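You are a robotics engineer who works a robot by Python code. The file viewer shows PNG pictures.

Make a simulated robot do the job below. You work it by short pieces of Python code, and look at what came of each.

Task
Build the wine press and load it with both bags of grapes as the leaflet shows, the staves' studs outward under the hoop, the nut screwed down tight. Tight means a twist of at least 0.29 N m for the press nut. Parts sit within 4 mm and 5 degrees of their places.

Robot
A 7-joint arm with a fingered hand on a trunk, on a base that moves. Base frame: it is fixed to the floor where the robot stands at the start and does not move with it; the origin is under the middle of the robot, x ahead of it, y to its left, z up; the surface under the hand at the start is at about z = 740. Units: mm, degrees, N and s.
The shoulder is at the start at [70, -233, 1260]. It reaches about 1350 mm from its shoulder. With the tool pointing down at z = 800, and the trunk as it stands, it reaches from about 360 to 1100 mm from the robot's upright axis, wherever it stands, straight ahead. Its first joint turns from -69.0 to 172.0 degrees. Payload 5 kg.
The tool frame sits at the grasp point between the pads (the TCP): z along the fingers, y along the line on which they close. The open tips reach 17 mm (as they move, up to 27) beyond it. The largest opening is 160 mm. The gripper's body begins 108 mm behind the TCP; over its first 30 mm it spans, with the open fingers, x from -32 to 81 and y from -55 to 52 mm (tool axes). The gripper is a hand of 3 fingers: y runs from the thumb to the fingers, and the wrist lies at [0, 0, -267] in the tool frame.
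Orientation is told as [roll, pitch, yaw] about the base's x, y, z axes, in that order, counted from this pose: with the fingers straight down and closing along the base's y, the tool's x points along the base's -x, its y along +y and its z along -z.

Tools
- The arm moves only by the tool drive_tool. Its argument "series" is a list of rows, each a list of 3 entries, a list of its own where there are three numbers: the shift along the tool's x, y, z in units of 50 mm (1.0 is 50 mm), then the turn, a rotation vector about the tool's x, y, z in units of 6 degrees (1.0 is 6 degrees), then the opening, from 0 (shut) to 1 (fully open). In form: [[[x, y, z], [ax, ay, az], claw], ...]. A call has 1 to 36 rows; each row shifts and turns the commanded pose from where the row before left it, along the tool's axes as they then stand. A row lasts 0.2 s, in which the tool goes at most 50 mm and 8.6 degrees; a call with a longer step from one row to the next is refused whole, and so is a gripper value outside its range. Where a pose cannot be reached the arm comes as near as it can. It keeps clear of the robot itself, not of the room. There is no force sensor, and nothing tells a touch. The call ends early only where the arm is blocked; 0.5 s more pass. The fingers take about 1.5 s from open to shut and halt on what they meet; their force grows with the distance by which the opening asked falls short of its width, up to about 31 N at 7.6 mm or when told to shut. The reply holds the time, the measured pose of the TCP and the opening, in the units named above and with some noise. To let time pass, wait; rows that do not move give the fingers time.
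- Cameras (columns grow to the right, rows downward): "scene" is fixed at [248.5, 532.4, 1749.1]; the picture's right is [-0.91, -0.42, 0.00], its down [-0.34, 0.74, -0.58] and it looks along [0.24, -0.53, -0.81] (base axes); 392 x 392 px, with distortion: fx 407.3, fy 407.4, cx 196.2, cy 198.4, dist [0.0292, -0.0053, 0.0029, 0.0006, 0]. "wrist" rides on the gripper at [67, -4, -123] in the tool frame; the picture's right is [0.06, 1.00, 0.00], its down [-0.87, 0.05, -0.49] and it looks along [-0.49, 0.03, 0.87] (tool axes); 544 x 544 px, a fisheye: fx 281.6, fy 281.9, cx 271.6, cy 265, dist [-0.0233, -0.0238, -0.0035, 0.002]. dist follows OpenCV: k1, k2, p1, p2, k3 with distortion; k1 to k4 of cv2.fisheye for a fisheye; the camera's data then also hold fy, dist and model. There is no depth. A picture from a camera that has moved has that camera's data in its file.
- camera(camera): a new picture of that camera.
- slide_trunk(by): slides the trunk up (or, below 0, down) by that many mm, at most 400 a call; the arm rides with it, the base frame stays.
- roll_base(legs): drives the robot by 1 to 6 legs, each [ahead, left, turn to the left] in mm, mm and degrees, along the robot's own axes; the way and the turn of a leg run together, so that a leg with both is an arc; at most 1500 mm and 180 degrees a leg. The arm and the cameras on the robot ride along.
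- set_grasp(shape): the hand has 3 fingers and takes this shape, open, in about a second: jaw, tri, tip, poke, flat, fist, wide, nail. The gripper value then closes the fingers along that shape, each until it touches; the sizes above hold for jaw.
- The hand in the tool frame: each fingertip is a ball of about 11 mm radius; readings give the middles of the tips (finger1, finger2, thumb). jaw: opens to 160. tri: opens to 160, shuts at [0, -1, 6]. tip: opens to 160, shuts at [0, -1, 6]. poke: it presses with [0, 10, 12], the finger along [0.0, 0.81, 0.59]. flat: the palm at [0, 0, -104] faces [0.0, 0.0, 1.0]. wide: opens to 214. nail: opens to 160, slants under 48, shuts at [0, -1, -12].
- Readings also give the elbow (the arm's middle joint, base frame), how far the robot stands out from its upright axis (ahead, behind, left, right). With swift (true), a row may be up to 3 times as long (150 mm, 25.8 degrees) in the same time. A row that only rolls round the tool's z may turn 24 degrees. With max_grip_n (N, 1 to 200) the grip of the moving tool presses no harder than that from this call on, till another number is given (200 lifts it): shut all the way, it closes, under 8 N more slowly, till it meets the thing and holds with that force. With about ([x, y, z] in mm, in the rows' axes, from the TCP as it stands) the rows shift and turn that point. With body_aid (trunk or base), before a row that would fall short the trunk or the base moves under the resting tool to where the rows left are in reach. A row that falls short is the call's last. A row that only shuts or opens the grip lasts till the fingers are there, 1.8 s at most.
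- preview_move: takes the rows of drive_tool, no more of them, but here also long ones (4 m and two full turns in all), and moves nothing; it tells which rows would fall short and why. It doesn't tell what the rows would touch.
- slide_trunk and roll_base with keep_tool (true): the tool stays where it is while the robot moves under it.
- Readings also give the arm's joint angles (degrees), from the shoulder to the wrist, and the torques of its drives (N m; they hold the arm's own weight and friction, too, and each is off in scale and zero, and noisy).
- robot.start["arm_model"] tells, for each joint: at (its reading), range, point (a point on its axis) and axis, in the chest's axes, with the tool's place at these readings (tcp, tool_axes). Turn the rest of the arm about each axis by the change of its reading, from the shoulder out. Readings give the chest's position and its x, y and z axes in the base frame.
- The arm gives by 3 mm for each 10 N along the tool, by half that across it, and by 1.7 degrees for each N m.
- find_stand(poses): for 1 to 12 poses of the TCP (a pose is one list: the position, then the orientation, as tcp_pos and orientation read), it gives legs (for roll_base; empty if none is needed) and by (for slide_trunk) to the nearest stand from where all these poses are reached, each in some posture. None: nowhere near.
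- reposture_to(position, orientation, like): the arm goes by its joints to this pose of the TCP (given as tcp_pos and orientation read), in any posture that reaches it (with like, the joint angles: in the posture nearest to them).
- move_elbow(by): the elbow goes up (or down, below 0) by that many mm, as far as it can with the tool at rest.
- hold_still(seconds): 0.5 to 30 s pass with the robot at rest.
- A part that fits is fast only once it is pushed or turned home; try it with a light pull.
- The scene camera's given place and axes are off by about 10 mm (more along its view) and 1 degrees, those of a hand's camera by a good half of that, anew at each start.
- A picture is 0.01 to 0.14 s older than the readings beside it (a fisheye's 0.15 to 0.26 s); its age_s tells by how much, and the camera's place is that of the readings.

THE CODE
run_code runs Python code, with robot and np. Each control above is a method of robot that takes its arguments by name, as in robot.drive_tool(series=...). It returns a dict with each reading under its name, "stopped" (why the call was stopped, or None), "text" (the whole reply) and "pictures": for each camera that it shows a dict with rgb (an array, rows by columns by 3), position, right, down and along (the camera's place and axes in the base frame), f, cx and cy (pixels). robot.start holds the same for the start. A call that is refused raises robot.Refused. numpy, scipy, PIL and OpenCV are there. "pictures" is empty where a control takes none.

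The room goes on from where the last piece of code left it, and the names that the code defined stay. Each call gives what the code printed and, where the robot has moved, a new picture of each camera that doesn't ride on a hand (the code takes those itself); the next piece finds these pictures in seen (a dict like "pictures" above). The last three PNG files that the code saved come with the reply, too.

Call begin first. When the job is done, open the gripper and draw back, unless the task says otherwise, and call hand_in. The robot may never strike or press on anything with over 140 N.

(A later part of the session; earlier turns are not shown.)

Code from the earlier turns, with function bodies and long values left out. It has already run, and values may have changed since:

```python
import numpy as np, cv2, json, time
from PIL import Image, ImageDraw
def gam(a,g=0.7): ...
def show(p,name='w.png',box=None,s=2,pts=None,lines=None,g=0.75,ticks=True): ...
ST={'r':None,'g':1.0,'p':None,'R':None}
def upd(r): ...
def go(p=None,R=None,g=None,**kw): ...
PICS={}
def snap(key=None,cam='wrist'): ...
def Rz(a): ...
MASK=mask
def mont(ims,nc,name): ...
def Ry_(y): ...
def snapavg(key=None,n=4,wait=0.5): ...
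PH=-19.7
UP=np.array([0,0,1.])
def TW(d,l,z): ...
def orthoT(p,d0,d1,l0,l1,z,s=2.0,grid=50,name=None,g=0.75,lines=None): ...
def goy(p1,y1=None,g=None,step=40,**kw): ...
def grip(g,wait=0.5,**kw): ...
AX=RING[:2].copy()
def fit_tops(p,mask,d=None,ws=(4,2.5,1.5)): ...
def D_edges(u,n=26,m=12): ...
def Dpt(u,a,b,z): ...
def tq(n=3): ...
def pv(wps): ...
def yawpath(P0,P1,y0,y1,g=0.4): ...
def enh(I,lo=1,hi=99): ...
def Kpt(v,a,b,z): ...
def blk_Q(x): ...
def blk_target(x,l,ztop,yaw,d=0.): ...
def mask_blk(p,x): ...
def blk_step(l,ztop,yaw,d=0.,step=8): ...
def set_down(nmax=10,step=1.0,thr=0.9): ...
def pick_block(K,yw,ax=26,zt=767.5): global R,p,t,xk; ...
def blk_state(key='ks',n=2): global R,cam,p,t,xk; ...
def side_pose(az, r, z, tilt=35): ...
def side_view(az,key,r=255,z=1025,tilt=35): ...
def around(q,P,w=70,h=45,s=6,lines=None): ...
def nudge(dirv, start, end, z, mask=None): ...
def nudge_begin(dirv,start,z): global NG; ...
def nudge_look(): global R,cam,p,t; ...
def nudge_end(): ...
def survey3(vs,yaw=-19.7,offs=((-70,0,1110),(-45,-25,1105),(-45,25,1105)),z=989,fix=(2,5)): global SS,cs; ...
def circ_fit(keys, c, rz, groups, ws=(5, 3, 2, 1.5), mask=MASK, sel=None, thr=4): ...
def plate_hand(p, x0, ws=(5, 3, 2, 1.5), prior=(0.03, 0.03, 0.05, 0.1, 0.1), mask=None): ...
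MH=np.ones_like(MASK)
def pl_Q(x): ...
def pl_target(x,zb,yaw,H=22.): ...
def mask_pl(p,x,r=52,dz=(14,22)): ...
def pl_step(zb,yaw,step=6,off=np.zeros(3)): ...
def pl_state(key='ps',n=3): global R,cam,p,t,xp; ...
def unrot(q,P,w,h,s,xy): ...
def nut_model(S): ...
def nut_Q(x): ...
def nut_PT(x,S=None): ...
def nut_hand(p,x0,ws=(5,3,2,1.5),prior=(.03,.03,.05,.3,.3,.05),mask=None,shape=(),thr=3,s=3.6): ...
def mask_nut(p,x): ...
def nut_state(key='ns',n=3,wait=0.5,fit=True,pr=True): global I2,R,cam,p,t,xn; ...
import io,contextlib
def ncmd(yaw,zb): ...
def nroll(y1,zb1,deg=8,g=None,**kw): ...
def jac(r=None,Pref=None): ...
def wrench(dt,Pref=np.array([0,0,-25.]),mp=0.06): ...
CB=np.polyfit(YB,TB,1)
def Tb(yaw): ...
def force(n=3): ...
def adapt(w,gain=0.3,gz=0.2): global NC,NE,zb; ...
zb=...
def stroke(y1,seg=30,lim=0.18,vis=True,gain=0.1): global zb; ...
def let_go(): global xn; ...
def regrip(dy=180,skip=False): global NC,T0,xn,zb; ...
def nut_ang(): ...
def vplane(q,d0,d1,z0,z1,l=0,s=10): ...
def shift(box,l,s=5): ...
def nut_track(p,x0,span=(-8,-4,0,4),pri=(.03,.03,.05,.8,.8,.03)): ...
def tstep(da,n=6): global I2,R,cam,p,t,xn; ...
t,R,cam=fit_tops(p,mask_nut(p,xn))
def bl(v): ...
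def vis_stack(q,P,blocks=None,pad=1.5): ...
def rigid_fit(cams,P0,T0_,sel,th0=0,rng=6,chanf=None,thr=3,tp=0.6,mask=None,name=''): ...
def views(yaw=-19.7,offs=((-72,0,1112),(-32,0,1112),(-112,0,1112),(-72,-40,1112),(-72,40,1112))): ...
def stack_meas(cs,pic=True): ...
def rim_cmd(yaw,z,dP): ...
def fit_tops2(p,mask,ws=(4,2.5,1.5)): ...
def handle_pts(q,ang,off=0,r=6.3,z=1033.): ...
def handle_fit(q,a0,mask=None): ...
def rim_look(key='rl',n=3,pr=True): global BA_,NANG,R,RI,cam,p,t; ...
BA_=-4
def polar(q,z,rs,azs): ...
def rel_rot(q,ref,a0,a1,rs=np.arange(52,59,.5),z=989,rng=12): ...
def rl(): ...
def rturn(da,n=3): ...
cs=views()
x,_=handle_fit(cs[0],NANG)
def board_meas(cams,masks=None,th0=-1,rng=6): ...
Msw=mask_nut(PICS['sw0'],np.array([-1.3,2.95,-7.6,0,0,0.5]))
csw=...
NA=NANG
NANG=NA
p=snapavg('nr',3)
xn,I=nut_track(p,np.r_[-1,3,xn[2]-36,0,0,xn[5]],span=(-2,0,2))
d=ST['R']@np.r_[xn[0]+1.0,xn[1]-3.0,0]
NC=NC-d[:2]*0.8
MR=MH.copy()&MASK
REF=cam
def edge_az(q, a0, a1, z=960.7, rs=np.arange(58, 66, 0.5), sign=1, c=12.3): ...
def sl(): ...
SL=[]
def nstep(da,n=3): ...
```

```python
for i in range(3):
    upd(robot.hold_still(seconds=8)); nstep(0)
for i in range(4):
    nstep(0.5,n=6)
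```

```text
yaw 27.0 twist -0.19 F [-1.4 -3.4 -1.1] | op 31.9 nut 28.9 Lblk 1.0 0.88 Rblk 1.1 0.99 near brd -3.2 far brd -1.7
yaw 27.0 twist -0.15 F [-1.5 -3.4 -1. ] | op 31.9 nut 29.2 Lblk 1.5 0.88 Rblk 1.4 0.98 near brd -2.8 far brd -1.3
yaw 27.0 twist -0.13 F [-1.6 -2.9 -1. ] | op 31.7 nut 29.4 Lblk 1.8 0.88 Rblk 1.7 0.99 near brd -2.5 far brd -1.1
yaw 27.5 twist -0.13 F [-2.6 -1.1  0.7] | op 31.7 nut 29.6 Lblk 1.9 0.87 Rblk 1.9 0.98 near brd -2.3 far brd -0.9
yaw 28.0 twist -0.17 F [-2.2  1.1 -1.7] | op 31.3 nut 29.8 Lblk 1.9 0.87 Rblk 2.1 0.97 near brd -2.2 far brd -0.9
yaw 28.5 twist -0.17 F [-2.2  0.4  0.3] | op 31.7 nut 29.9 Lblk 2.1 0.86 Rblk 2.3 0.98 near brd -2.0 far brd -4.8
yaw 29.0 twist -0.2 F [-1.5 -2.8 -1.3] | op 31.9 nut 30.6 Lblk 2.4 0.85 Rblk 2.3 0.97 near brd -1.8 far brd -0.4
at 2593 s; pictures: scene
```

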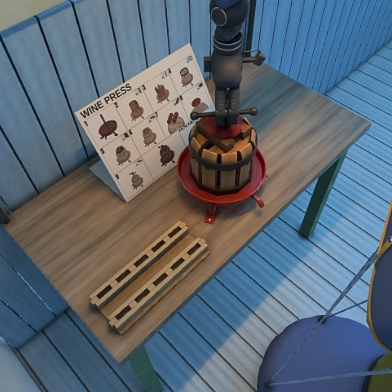

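```python
def qstep(da,n=4,vis=True,dz=None):
    global zb,NANG
    if da:
        zb+=da/360*5 if dz is None else dz
        nroll(ST['yaw']+da,zb,deg=4)
    w,dt=force(n)
    if vis:
        NANG+=da*0.7; rim_look(pr=False,n=2)
    print('yaw',round(ST['yaw'],1),'twist',dt[6].round(3),'F',w[:3].round(1),'nut',round(NANG,1),'op',ST['r']['opening']); SL.append((ST['yaw'],NANG,dt[6])); return w,dt[6]
for da in (4,4,4,4,5,8,10,10,10,10):
    w,tw=qstep(da,n=5); adapt(w,0.08,0.1)
RI.save('a.png')
```

```text
yaw 33.0 twist -0.167 F [-2.1  0.4 -1.7] nut 34.6 op 31.6
yaw 37.0 twist -0.116 F [-2.1  0.7  0.4] nut 39.0 op 31.6
yaw 41.0 twist -0.07 F [-2.1 -0.8 -2. ] nut 43.1 op 31.5
yaw 45.0 twist -0.008 F [-2.7 -1.9 -2.1] nut 47.7 op 31.6
yaw 50.0 twist -0.031 F [-2.3 -1.4 -0. ] nut 52.5 op 31.6
yaw 58.0 twist -0.048 F [-0.1  3.2  1. ] nut 60.8 op 31.6
yaw 68.0 twist -0.029 F [-1.   2.4 -1.6] nut 70.8 op 31.6
yaw 78.0 twist -0.04 F [-1.1  3.2 -1.2] nut 80.6 op 31.6
yaw 88.0 twist -0.035 F [-2.5 -2.1  1.2] nut 90.4 op 31.6
yaw 98.0 twist -0.049 F [-1.6  2.5  0.3] nut 100.6 op 31.6
at 2632 s; pictures: scene, a.png
```

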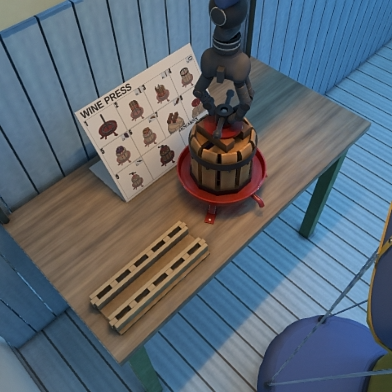

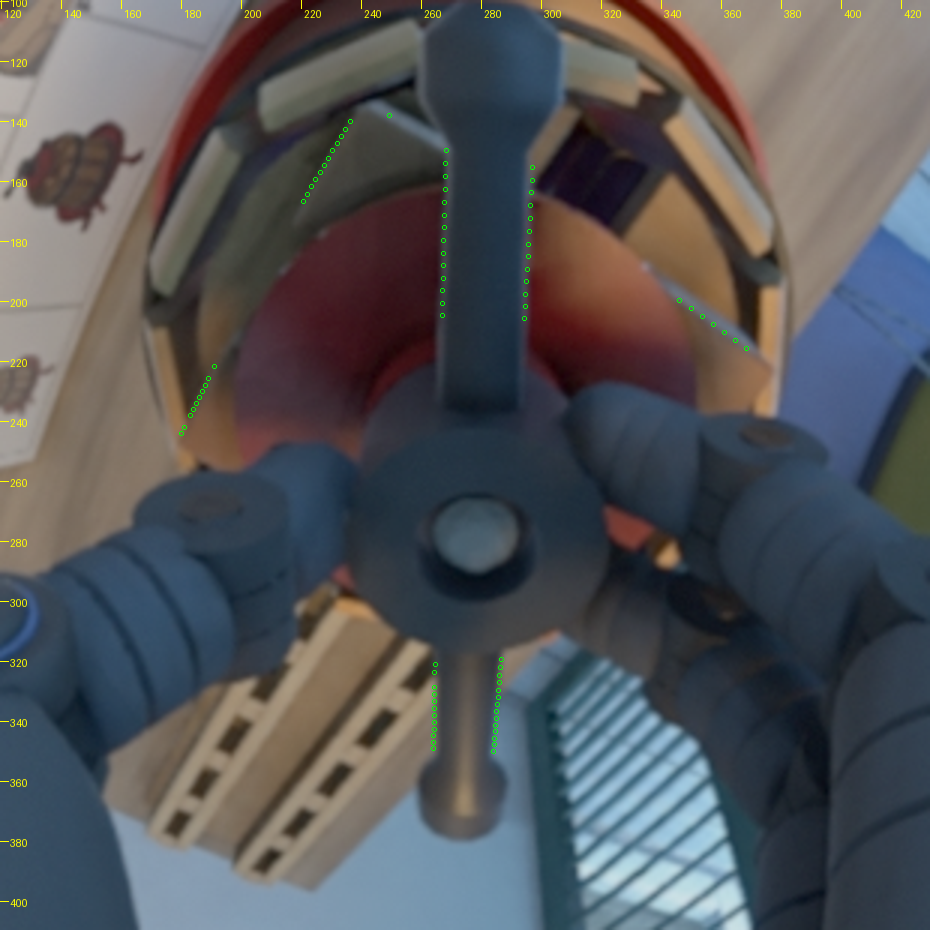

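```python
def cyc(k=3,n=5):
    cw=[];cc=[];F=[]
    for i in range(k):
        nroll(ST['yaw']+5,zb,deg=4); w,dt=force(n); cc.append(w[5]); F.append(w[:3])
        nroll(ST['yaw']-5,zb,deg=4); w,dt=force(n); cw.append(w[5]); F.append(w[:3])
    print('Fz',np.mean(F,0).round(1),'CW',np.round(cw,3),np.mean(cw).round(3),'CCW',np.round(cc,3),np.mean(cc).round(3),'half diff',((np.mean(cw)-np.mean(cc))/2).round(3),'mean',((np.mean(cw)+np.mean(cc))/2).round(3),'op',ST['r']['opening'])
z0=zb
cyc()
zb=z0+4; go(ncmd(ST['yaw'],zb),step=1,quiet=True); cyc()
p=snapavg('ns',3); xn,I2=nut_track(p,np.r_[-1.5,3,-7,0,0,-2],span=(-2,0,2)); print(xn)
zb=z0-5; go(ncmd(ST['yaw'],zb),step=1,quiet=True); cyc()
p=snapavg('ns',3); xn,I2=nut_track(p,xn,span=(-2,0,2)); print(xn)
zb=z0; go(ncmd(ST['yaw'],zb),step=1,quiet=True); cyc(2)
```

```text
Fz [-2.4 -3.2  1. ] CW [0.04 0.03 0.06] 0.043 CCW [-0.03 -0.03 -0.06] -0.039 half diff 0.041 mean 0.002 op 31.7
Fz [ -1.9  -3.4 -10.7] CW [0.03 0.04 0.05] 0.039 CCW [-0.03 -0.03 -0.03] -0.03 half diff 0.035 mean 0.005 op 31.3
[-1.33  3.22 -7.07  0.29 -0.01 -3.01]
Fz [-4.1 -6.1  9.3] CW [0.05 0.07 0.04] 0.051 CCW [-0.06 -0.03 -0.05] -0.046 half diff 0.048 mean 0.003 op 33.3
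[-1.5   3.71 -8.33 -0.05 -0.2  -2.9 ]
Fz [-2.8 -6.7 -1.1] CW [0.04 0.05] 0.047 CCW [-0.04 -0.02] -0.027 half diff 0.037 mean 0.01 op 33.1
at 2708 s; pictures: scene
```

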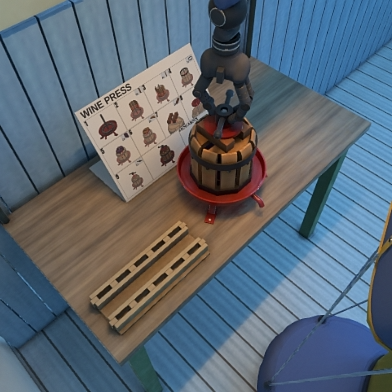

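```python
def fine_ang(n=8):
    global cam
    p=snapavg('fa',n,0.5); t,R,cam=fit_tops2(p,MR); x,_=handle_fit(cam,NANG); return x[0],cam
nroll(ST['yaw']-5,zb,deg=4); NANG=ST['yaw']+3
a0,c0=fine_ang(); t0_=ST['r']['t']; print(a0,force(10)[1][6])
for i in range(3):
    upd(robot.hold_still(seconds=20)); a,c1=fine_ang(); print(round(ST['r']['t']-t0_),round(a-a0,2),rel_rot(c1,c0,NANG+180-PH-15,NANG+180-PH+15,rs=np.arange(30,84,1.),z=1036,rng=1),force(10)[1][6].round(3))
```

```text
97.11960438152849 0.04198274439374816
26 -0.04 (np.float64(-0.1), np.float32(1.0)) 0.026
51 -0.06 (np.float64(-0.0), np.float32(1.0)) 0.027
77 -0.28 (np.float64(-0.2), np.float32(0.99)) 0.019
at 2791 s; pictures: scene
```

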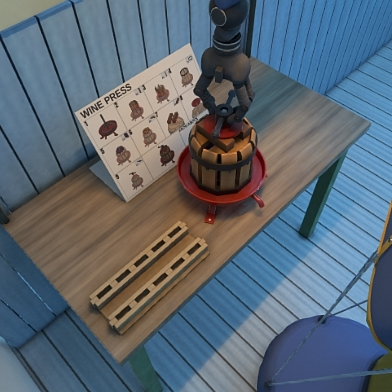

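```python
grip(40/160,0); grip(54/160,0.5)
rim_look(); dP=t-ST['p']
def top_cmd(yaw,z,dP): return TW(0,0,z)-Ry_(yaw)@np.array([0.5,2.0,0])-dP
yw=NANG-10; R1=Ry_(yw); go(top_cmd(yw,1030,dP),R1,step=4,astep=3,quiet=True); ST['yaw']=yw
rim_look(); dP=t-ST['p']
go(top_cmd(yw,1019,dP),step=3,quiet=True); T0=tq(6)-CB[0]*(ST['yaw']-235)
for i in range(10):
    go(ST['p']-UP*1.5,step=1.5,quiet=True); w,dt=force(2); print(i,w.round(2),ST['r']['opening'])
    if w[2]>20: break
rim_look(); REF=cam; RI.save('a.png')
Image.fromarray(gam(np.clip(polar(cam,960.7,np.arange(45,75,.25),PH+np.arange(200,430,.125)),0,255).astype(np.uint8),0.7)).save('b.png')
```

```text
open 38.9 [[14.5, 29.6, 6.3], [-14.4, 30.4, 5.2], [0.2, -31.0, 4.7]] None
open 54.3 [[14.6, 37.3, 6.4], [-15.0, 37.6, 5.7], [-0.6, -38.9, 5.1]] None
t [   2.1    1.8 1035.8] t-cmd [ 2.3 -4.6 -5.3] op 54.3 nut [97.    0.39  6.4 ] blocks [-0.34  0.12  0.32]
t [   2.4    0.7 1029.4] t-cmd [ 2.8 -5.2 -5.9] op 54.3 nut [97.02  0.46  6.43] blocks [-0.39  0.12  0.58]
0 [-0.06 -0.15 -0.38  0.   -0.01 -0.02] 54.3
1 [ 0.16 -0.09 -0.47  0.01  0.   -0.02] 54.3
2 [ 0.14 -0.09 -0.39 -0.01  0.02 -0.  ] 54.3
3 [-0.27 -0.74  2.27 -0.02 -0.01  0.01] 54.4
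4 [-0.01  0.86  5.42 -0.03 -0.   -0.  ] 54.1
5 [-0.13  0.66 10.7  -0.03  0.02  0.01] 54.1
6 [-0.6  -2.32 14.1  -0.07 -0.    0.02] 55.2
7 [-0.53 -1.82 14.48 -0.05 -0.02  0.03] 48.9
8 [-1.   -3.14 18.87 -0.09 -0.01  0.03] 49.5
9 [-1.01 -1.05 21.14 -0.11 -0.    0.04] 49.9
t [   2.1    2.1 1012.9] t-cmd [ 3.4 -4.3  3. ] op 49.9 nut [96.92  0.51  6.42] blocks [-0.31  0.31  0.46]
at 2815 s; pictures: scene, a.png, b.png
```

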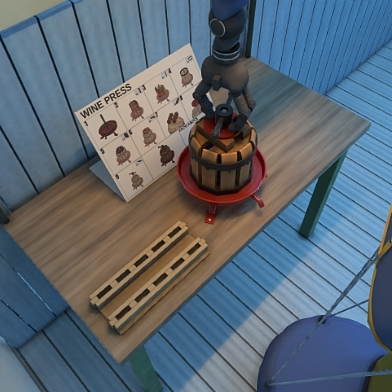

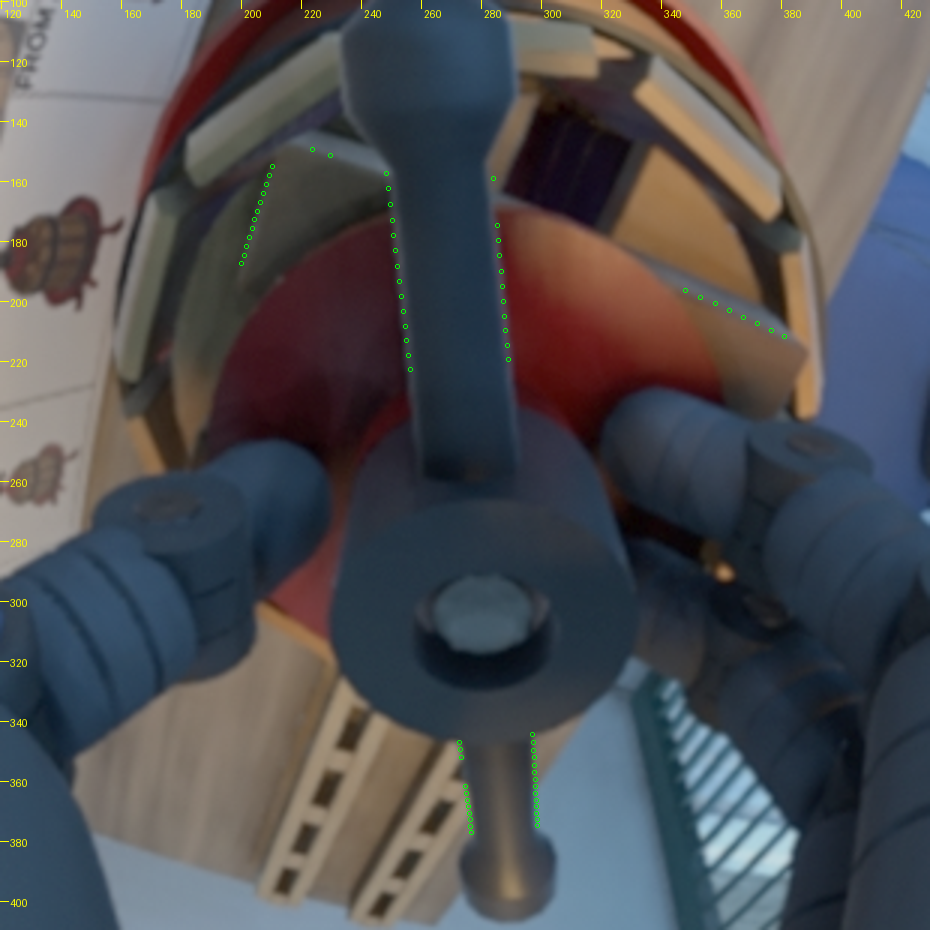

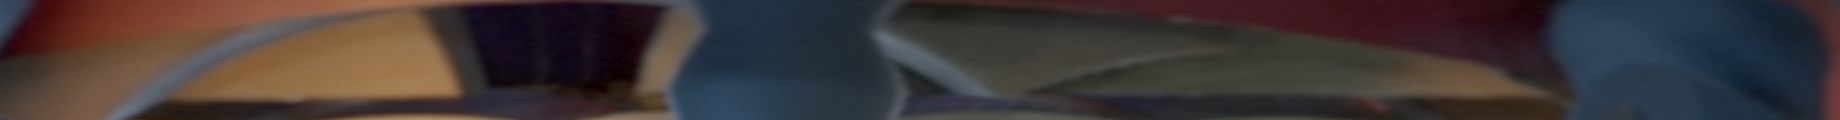

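```python
CC=ST['p']+ST['R']@np.array([0.5,2.0,0])
def sl2():
    rim_look(pr=False); print('t',round(ST['r']['t']),'op',ST['r']['opening'],'nut',round(NANG,1),'blocks',round(BA_,1),'Rblk',*rel_rot(cam,REF,308,324,rs=np.arange(60,68,.5),rng=5),'near brd',edge_az(cam,250,264,rs=np.arange(52,66,.5),sign=-1))
def pturn(da,n=3):
    y1=ST['yaw']+da; R1=Ry_(y1)
    if da: go(CC-R1@np.array([0.5,2.0,0]),R1,astep=1.0,quiet=True); ST['yaw']=y1
    w,dt=force(n); print('yaw',round(y1,1),'twist',dt[6].round(2),'F',w[:3].round(1),end=' | '); sl2(); return dt[6]
pturn(0)
for i in range(3):
    if pturn(1.0)<-0.22: break
for i in range(2):
    upd(robot.hold_still(seconds=10)); pturn(0)
```

```text
yaw 87.0 twist 0.02 F [-1.  -1.  21.1] | t 2818 op 49.9 nut 97.0 blocks 0.4 Rblk -0.0 1.0 near brd -2.4
yaw 88.0 twist -0.07 F [-1.   0.1 21. ] | t 2820 op 50.0 nut 96.9 blocks 0.5 Rblk -0.1 0.98 near brd -2.4
yaw 89.0 twist -0.13 F [-0.2  1.1 18.5] | t 2823 op 50.7 nut 97.0 blocks 0.6 Rblk 0.1 0.96 near brd -2.4
yaw 90.0 twist -0.18 F [-0.8  0.3 18.3] | t 2825 op 50.8 nut 97.1 blocks 0.7 Rblk 0.5 0.95 near brd -2.2
yaw 90.0 twist -0.11 F [-0.8  0.2 18.7] | t 2837 op 50.9 nut 97.0 blocks 0.8 Rblk 0.5 0.94 near brd -2.2
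yaw 90.0 twist -0.1 F [-0.7  0.2 18.4] | t 2849 op 50.9 nut 97.0 blocks 0.8 Rblk 0.6 0.94 near brd -2.2
at 2849 s; pictures: scene
```

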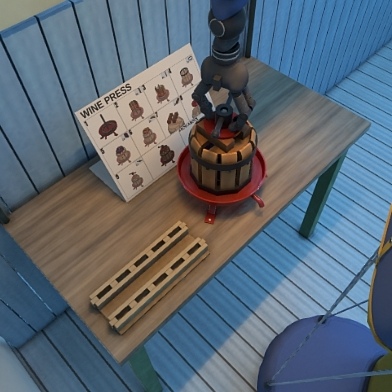

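```python
for i in range(7):
    tw=pturn(1.5)
    if BA_>2.0: break
RI.save('a.png')
```

```text
yaw 91.5 twist -0.19 F [-1.2  0.8 20.7] | t 2852 op 51.3 nut 97.0 blocks 0.9 Rblk 0.8 0.93 near brd -2.1
yaw 93.0 twist -0.2 F [-0.   2.2 21. ] | t 2854 op 51.7 nut 97.1 blocks 1.1 Rblk 0.9 0.93 near brd -2.1
yaw 94.5 twist -0.23 F [-0.1  1.8 21.2] | t 2857 op 51.7 nut 97.0 blocks 1.1 Rblk 0.9 0.92 near brd -2.1
yaw 96.0 twist -0.23 F [-0.9  1.5 20.7] | t 2860 op 52.4 nut 97.0 blocks 1.3 Rblk 1.3 0.91 near brd -2.0
yaw 97.5 twist -0.15 F [-0.3  4.6 20.3] | t 2862 op 52.5 nut 97.0 blocks 1.2 Rblk 1.3 0.91 near brd -2.1
yaw 99.0 twist -0.22 F [-0.   2.1 20.6] | t 2865 op 52.4 nut 97.0 blocks 1.4 Rblk 1.4 0.9 near brd -1.9
yaw 100.5 twist -0.23 F [-1.2  1.4 20.5] | t 2868 op 52.5 nut 97.0 blocks 1.5 Rblk 1.6 0.89 near brd -1.9
at 2868 s; pictures: scene, a.png
```

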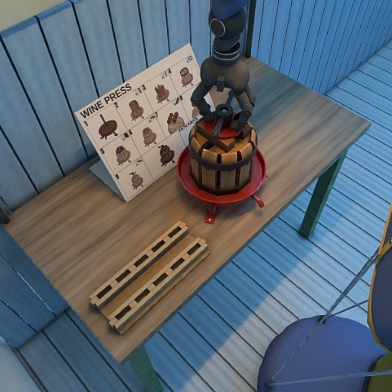

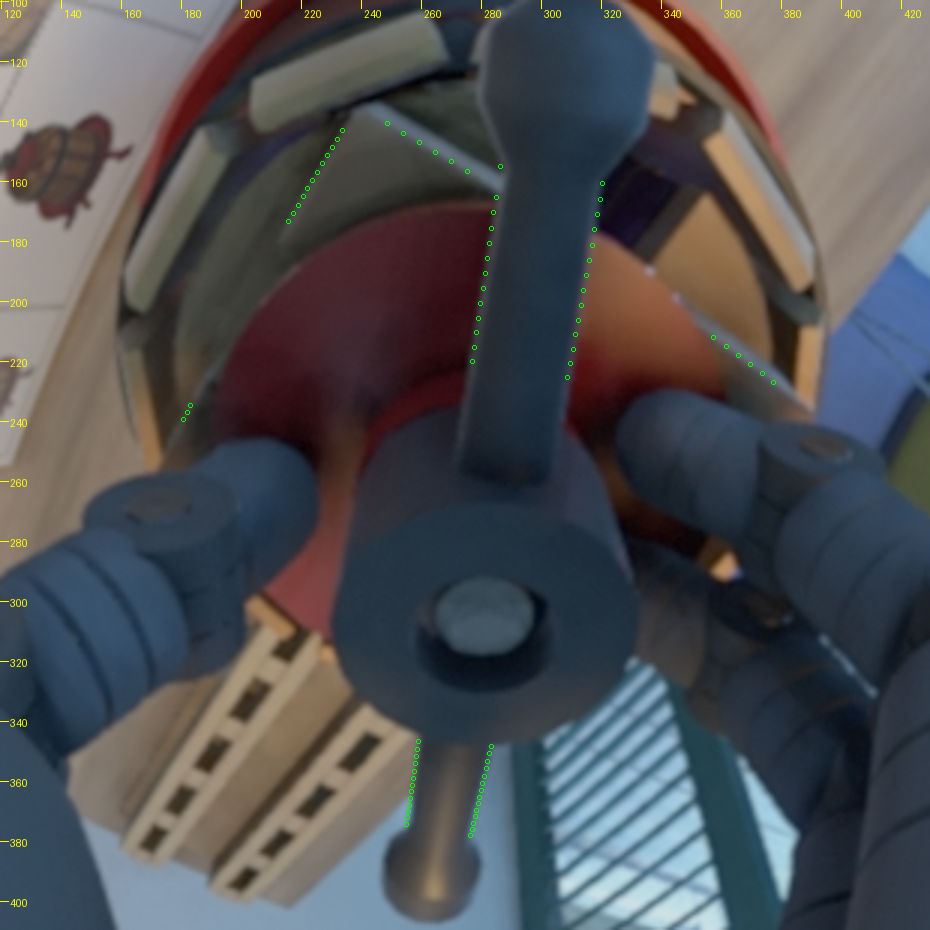

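```python
pturn(-2,n=1)
go(ST['p']+UP*14,step=3,quiet=True); grip(64/160,0.5)
go(ST['p']+UP*50,step=10,quiet=True); go(np.r_[ST['p'][:2],1112.],step=15,quiet=True)
cs=views(); x,_=handle_fit(cs[0],NANG); print('nut',x); NANG=x[0]; o=stack_meas(cs)
```

```text
yaw 98.5 twist 0.16 F [-0.8 -2.  21. ] | t 2870 op 52.5 nut 96.9 blocks 1.1 Rblk 1.4 0.89 near brd -2.1
open 63.8 [[14.5, 41.9, 6.5], [-15.3, 42.7, 5.8], [0.2, -44.0, 5.5]] None
az [72, 36, 0, -36, -72, -108, -144, -180, 144, 108]
dr [-0.5 -0.7 -0.7 -0.6 -0.5 -0.3 -0.4 -0.3 -0.  -0.1]
dt [ 0.4  0.3 -0.2 -0.3 -0.3 -0.1 -0.2 -0.3  0.4  0.1]
[[-0.1  0.2 -1. ]
 [ 0.2  0.5 -0.9]
 [-1.7 -0.9 -1.6]
 [-0.2  0.3 -2.1]
 [-0.3 -1.1 -1.3]] 0.13
nut [96.97  0.13  6.24]
left block rot -0.63 shift d,l [-0.73 -0.66] n [23, 22, 23, 18, 21] med 0.29
right block rot 0.56 shift d,l [0.06 0.5 ] n [22, 23, 26, 24, 22] med 0.28
far board rot 0.55 shift d,l [-0.14  0.18] n [33, 29, 35, 33, 35] med 0.18
near board rot -0.78 shift d,l [-0.68 -0.09] n [36, 39, 29, 36, 35] med 0.19
at 2886 s; pictures: scene, a.png
```

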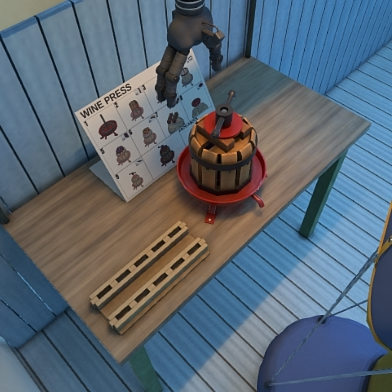

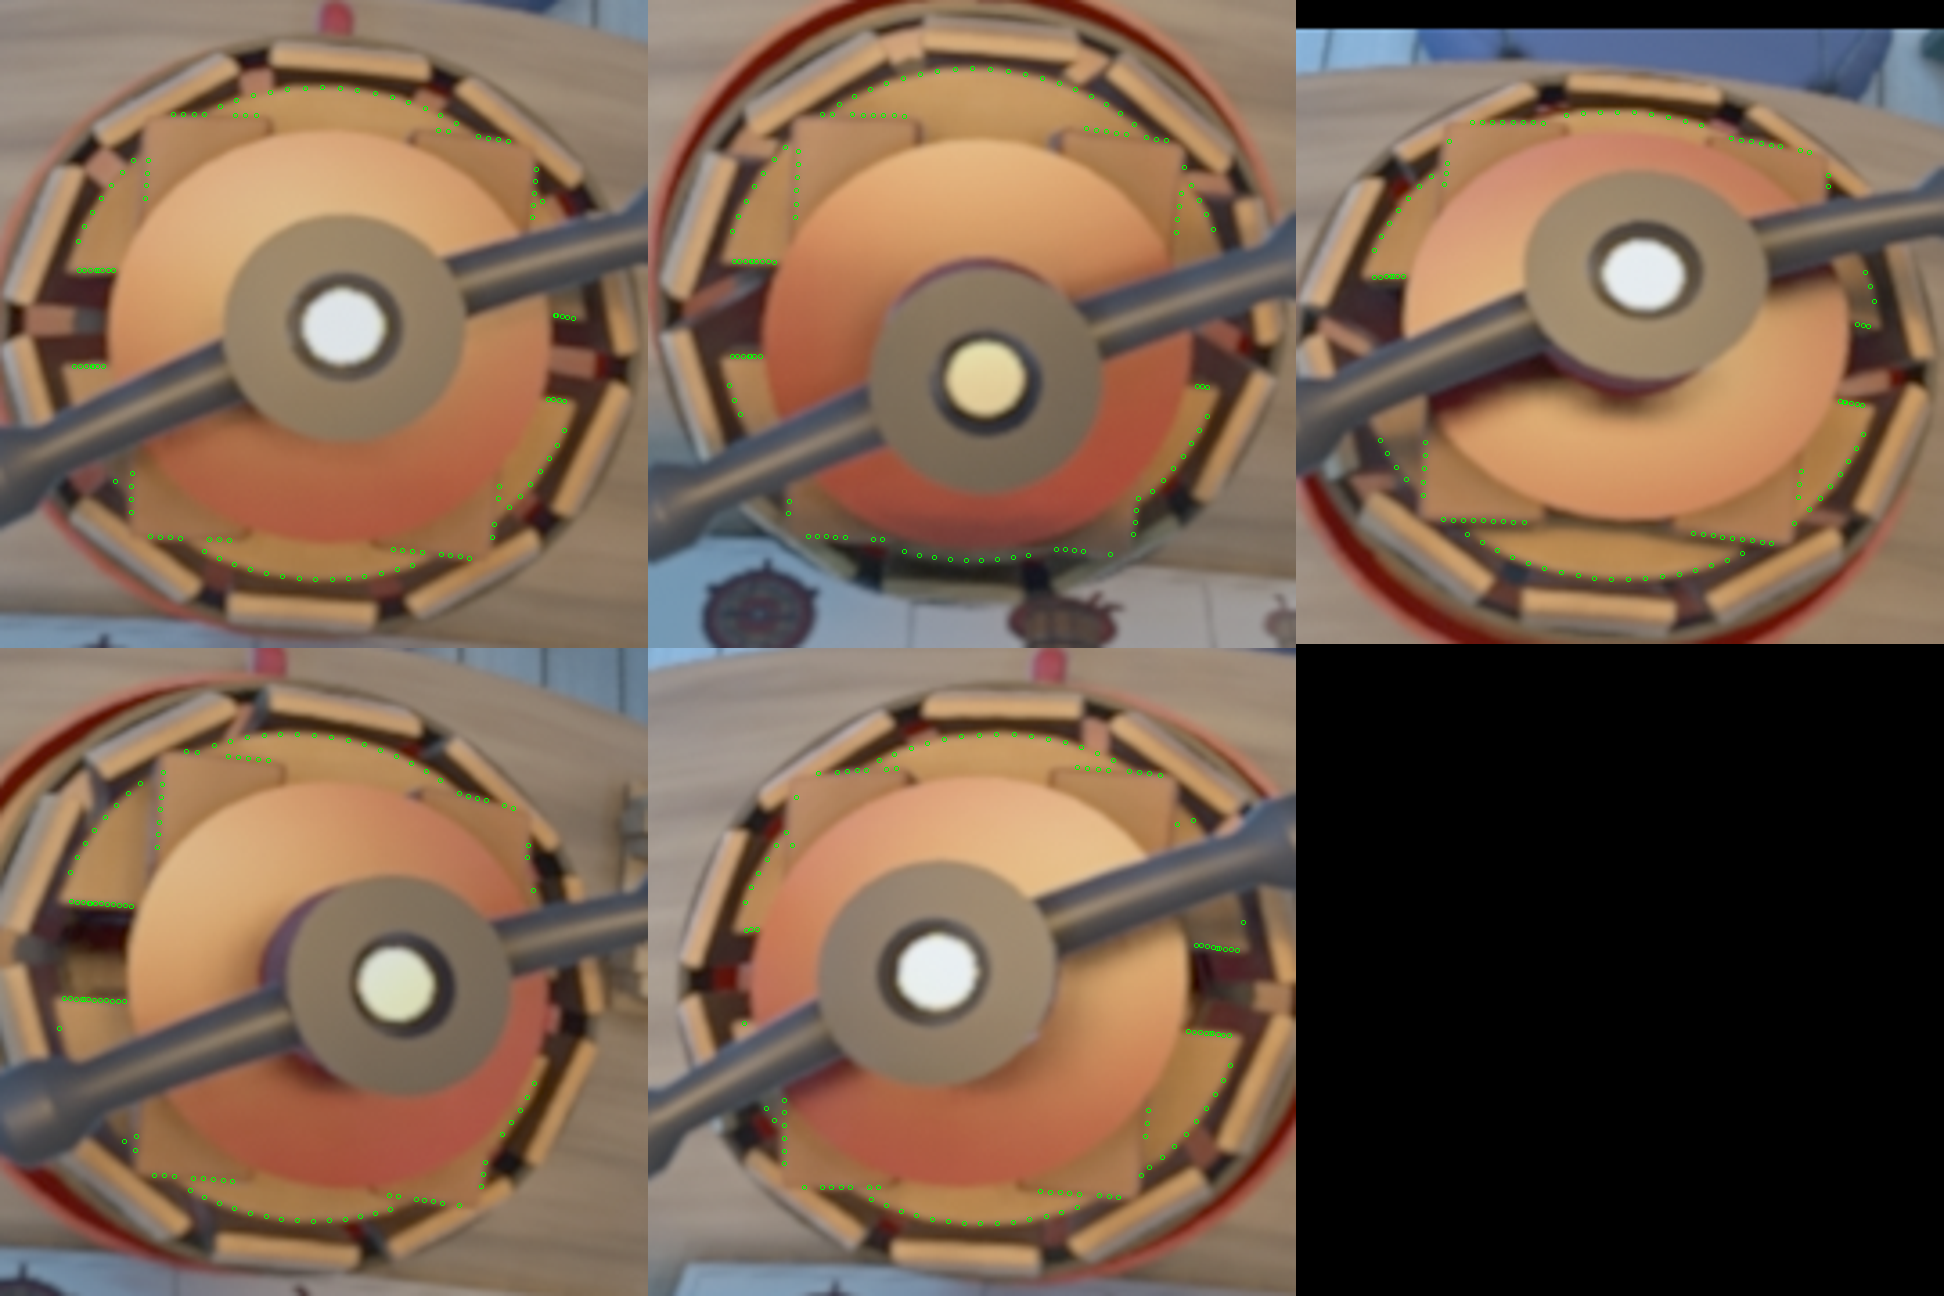

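```python
zb=z0
yw=NANG-10
goy(ncmd(yw,1090),yw,g=64/160,step=25,quiet=True); go(ncmd(yw,zb+36),step=12,quiet=True)
p=snapavg('nr',3); xn,I=nut_track(p,[-1.3,3.3,28.5,0,0,-10],span=(-3,0,3)); print(xn)
d=ST['R']@np.r_[xn[0]+1.0,xn[1]-3.0,0]; assert np.linalg.norm(d)<6 and abs(xn[2]-28)<4 and -13<xn[5]<-6
NC=NC-d[:2]*0.8; go(ncmd(yw,zb),step=9,quiet=True)
p=snapavg('nr',3); xn,I=nut_track(p,np.r_[-1,3,xn[2]-36,0,0,xn[5]],span=(-2,0,2)); print(xn)
d=ST['R']@np.r_[xn[0]+1.0,xn[1]-3.0,0]; NC=NC-d[:2]*0.8; zb-=(xn[2]+8)*0.8; go(ncmd(yw,zb),step=2,quiet=True)
T0=tq(10)-CB[0]*(ST['yaw']-235)
grip(40/160,0); grip(32/160,0.5); grip(22/160,0.5)
for da in (-15,-15,-13):
    w,tw=qstep(da,n=3); adapt(w,0.08,0.1)
print(ST['yaw'],NANG); assert 48<NANG<60
tA=ST['r']['t']; FL=[]
def quick(da):
    global zb
    zb+=da/360*3; r=nroll(ST['yaw']+da,zb,deg=6); a=r['joint torques'][6]; r=upd(robot.hold_still(seconds=0.5)); dt=np.array(r['joint torques'])-Tb(ST['yaw'])
    tw=(a-Tb(ST['yaw'])[6]+dt[6])/2; FL.append((round(r['t']-tA,1),round(ST['yaw'],1),round(tw,2),wrench(dt)[:3].round(0).tolist(),r['opening'])); return tw
tw=quick(-(NANG-21))
for i in range(7):
    if tw>0.63: break
    tw=quick(-np.clip((0.70-tw)/0.035,2,6))
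pl=snap()
grip(40/160,0); grip(64/160,0.5)
for f_ in FL: print(f_)
print('zero now',(tq(6)-Tb(ST['yaw']))[6].round(3))
NANG=16; rim_look(); RI.save('a.png')
```

```text
[-1.22  2.86 26.92 -0.5  -0.43 -9.72]
[-1.66  3.09 -8.02 -0.37 -0.15 -9.56]
open 41.2 [[15.2, 30.1, 5.5], [-15.0, 31.0, 5.9], [-0.1, -32.0, 5.0]] None
open 32.4 [[14.9, 25.9, 5.7], [-15.0, 28.4, 6.7], [0.3, -26.7, 5.4]] None
open 32.7 [[15.4, 24.7, 5.8], [-15.4, 27.2, 6.4], [-0.7, -25.8, 4.1]] None
yaw 72.0 twist 0.049 F [-0.9 -3.7 -1.8] nut 83.0 op 32.7
yaw 57.0 twist 0.041 F [ 0.7 -3.1 -1.2] nut 68.1 op 32.7
yaw 44.0 twist 0.055 F [ 1.  -2.2  1.2] nut 54.8 op 32.7
43.965494966386856 54.84227381708755
open 39.9 [[15.5, 27.1, 5.4], [-15.7, 31.0, 5.9], [0.4, -29.9, 3.8]] None
open 63.5 [[15.5, 42.5, 7.1], [-15.4, 42.8, 5.6], [-0.1, -44.4, 5.7]] None
(2.1, np.float64(10.1), np.float64(0.33), [-1.0, -8.0, 2.0], 32.3)
(3.1, np.float64(4.1), np.float64(0.4), [-1.0, -8.0, -0.0], 32.2)
(4.1, np.float64(-1.9), np.float64(0.54), [-2.0, -4.0, -2.0], 31.6)
(5.2, np.float64(-6.4), np.float64(0.57), [-2.0, -4.0, -1.0], 31.4)
(6.2, np.float64(-10.1), np.float64(0.64), [-3.0, -6.0, -1.0], 31.5)
zero now 0.021
t [  -0.9   -1.3 1034.5] t-cmd [ 2.9 -5.7 -5.3] op 63.5 nut [16.4   0.02  6.17] blocks [0.01 0.76 3.13]
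at 2926 s; pictures: scene, a.png
```

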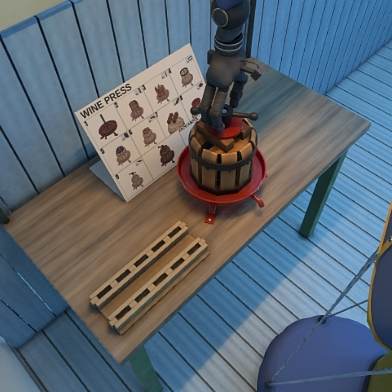

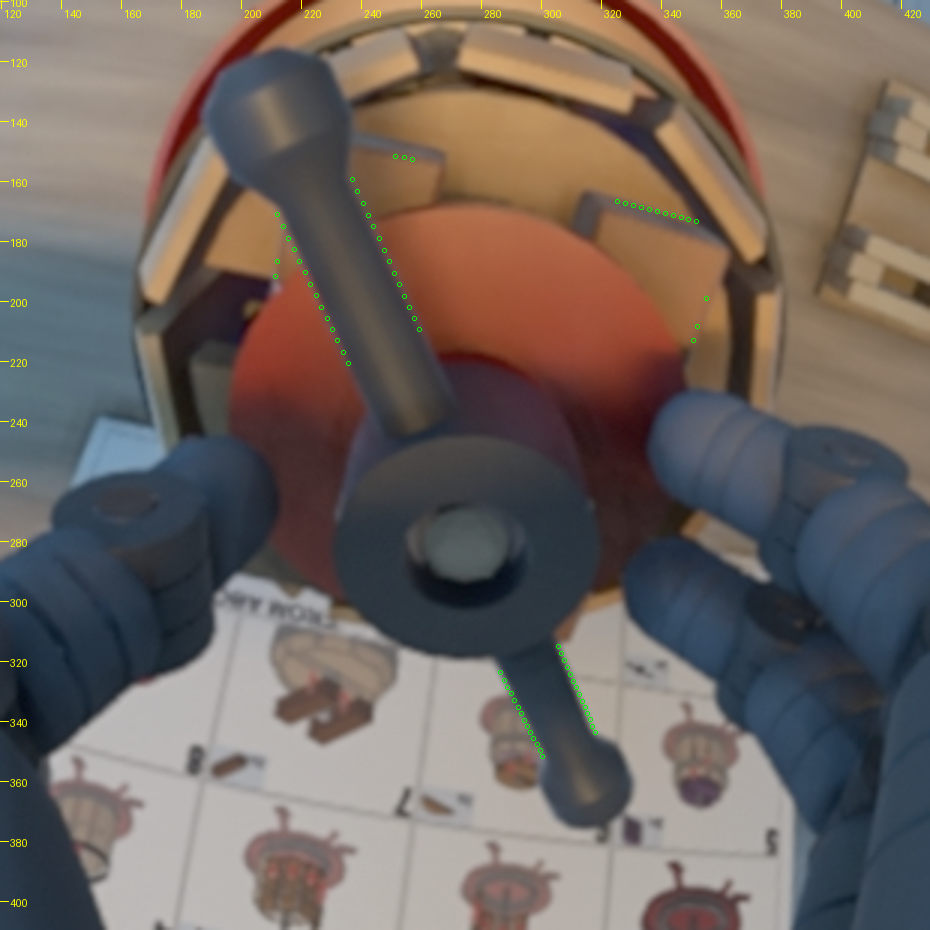

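```python
go(ST['p']+UP*36,step=9,quiet=True); go(np.r_[ST['p'][:2],1112.],step=15,quiet=True)
cs=views(); x,_=handle_fit(cs[0],NANG); print('nut',x); NANG=x[0]; o=stack_meas(cs)
mont([orthoT(c,-80,80,-80,80,z_,s=5.5,grid=20,g=0.55) for c,z_ in ((cs[3],942),(cs[4],942))],2,'b.png')
```

```text
az [72, 36, 0, -36, -72, -108, -144, -180, 144, 108]
dr [-0.6 -0.9 -0.9 -0.8 -0.6 -0.4 -0.5 -0.3 -0.  -0.2]
dt [ 0.5  0.5 -0.1 -0.5 -0.2 -0.1 -0.  -0.2  0.5  0.3]
[[ 0.5 -0.5 -1.4]
 [ 0.8 -0.5 -1.3]
 [-0.6 -0.3 -1.8]
 [-0.  -0.6 -1.6]
 [-0.  -0.7 -1.3]] 0.13
nut [16.33  0.05  6.25]
left block rot -1.43 shift d,l [-0.61 -0.97] n [17, 14, 21, 15, 15] med 0.3
right block rot -0.38 shift d,l [-0.13  0.74] n [17, 16, 14, 19, 16] med 0.35
far board rot 0.12 shift d,l [-0.34  0.22] n [39, 32, 43, 38, 38] med 0.2
near board rot -1.07 shift d,l [-0.82 -0.19] n [40, 44, 32, 37, 38] med 0.23
at 2938 s; pictures: scene, a.png, b.png
```

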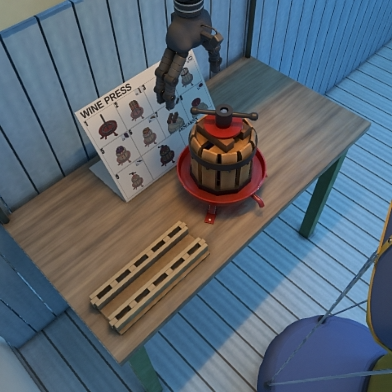

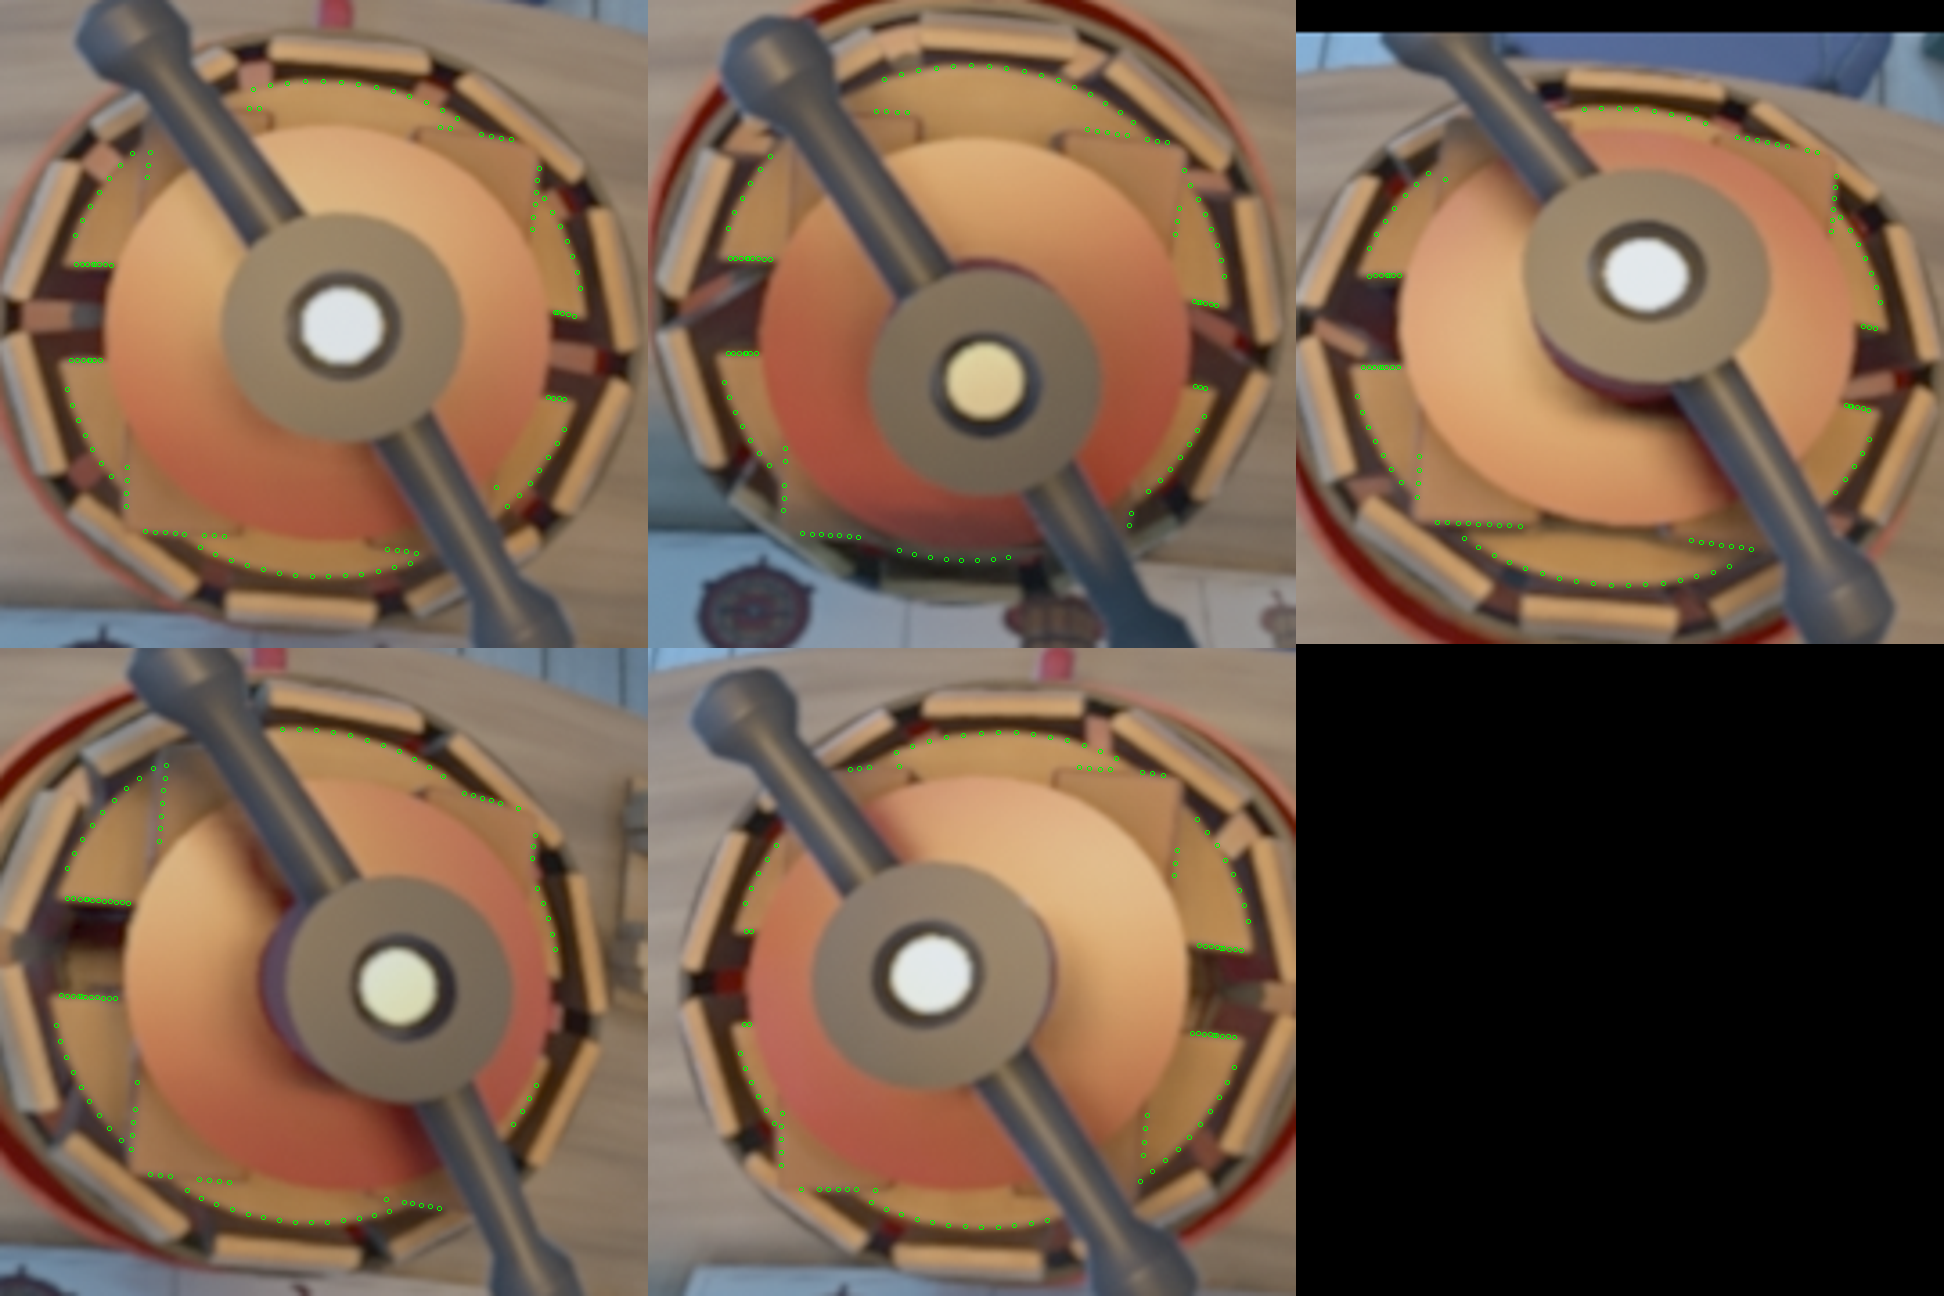

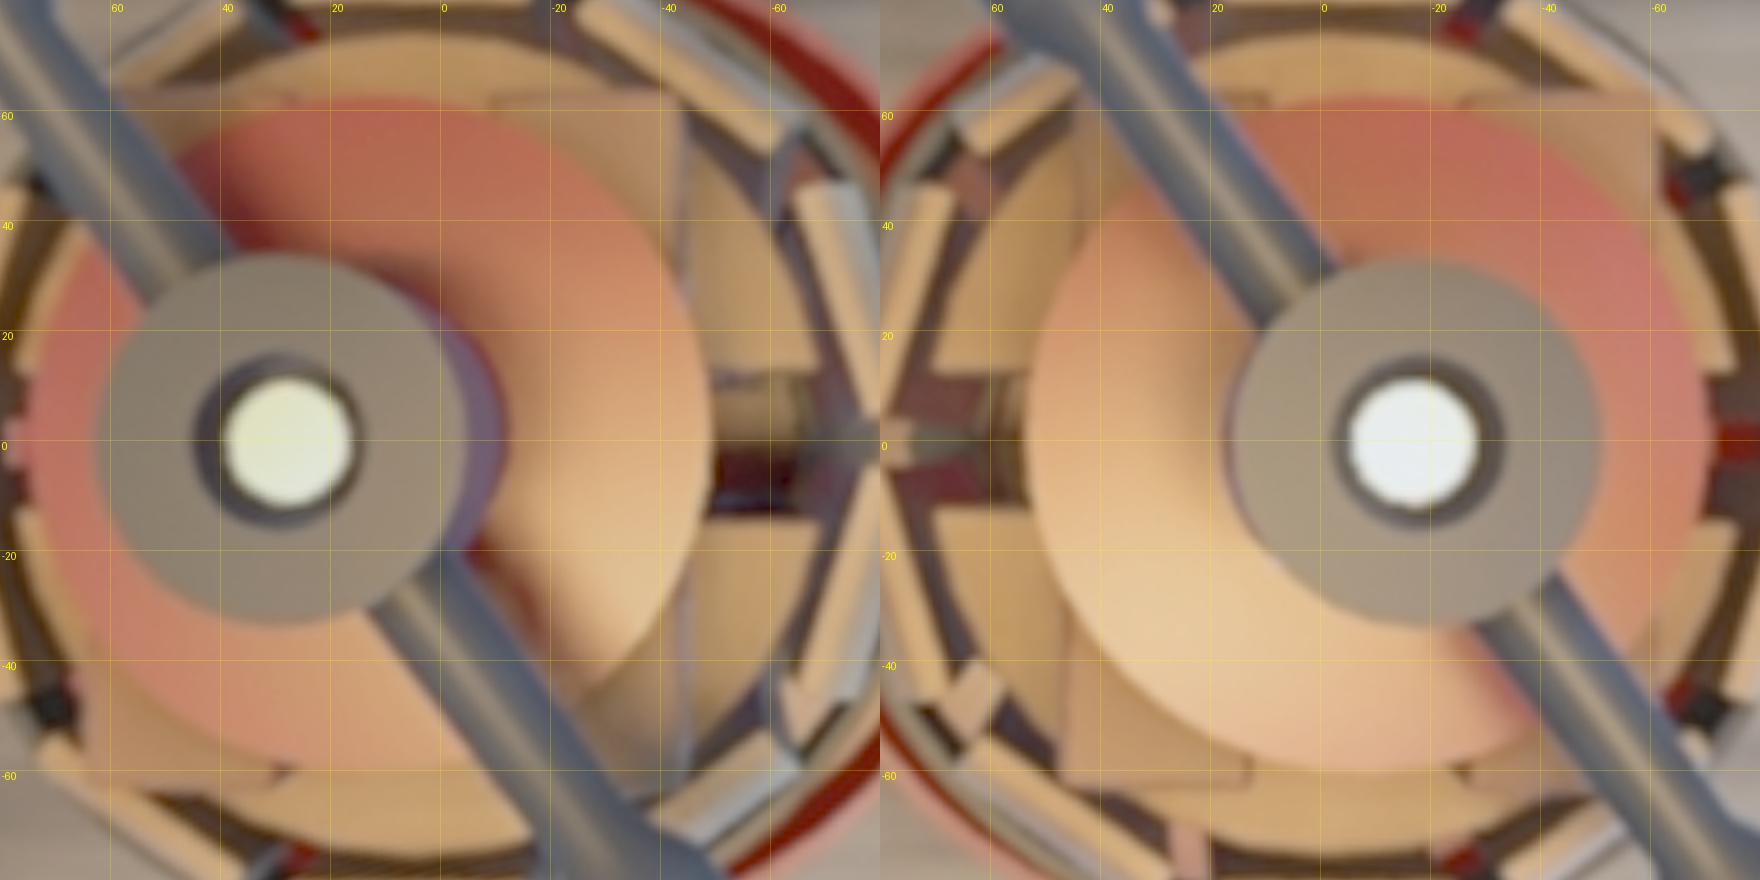

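```python
upd(robot.hold_still(seconds=20))
P=np.array([AX[0],AX[1],1112.])+Ry_(-19.7)@[-72,0,0]; goy(P,-19.7,g=0.9,quiet=True)
a,c=fine_ang(5); print('nut angle after waiting',round(a,2))
go(np.r_[ST['p'][:2],1125.],step=20,quiet=True)
qs=side_view(-90,'sv4',z=1035,tilt=35)
show(qs,None,box=(110,60,430,440),s=3).rotate(180).save('a.png')
Pend=TW(-60,-200,1180); print(pv(yawpath(ST['p'],Pend,ST['yaw'],40,1.0)))
go(np.r_[ST['p'][:2],1180.],step=25,quiet=True); goy(Pend,40,g=1.0,step=25)
upd(robot.hold_still(seconds=1))
r=robot.camera(camera='scene'); Image.fromarray(r['pictures']['scene']['rgb']).resize((980,980),Image.BICUBIC).save('s.png')
```

```text
nut angle after waiting 16.33
every row is in reach
at [ 412.5 -363.3 1176.3] err [ 4.29 -4.55 -3.7 ] aerr [-0.18 -0.41  0.5 ] open 159.6 q [151.7, 69.5, -137.9, 140.7, -83.4, 20.0, 22.8]
at 2974 s; pictures: scene, a.png, s.png
```

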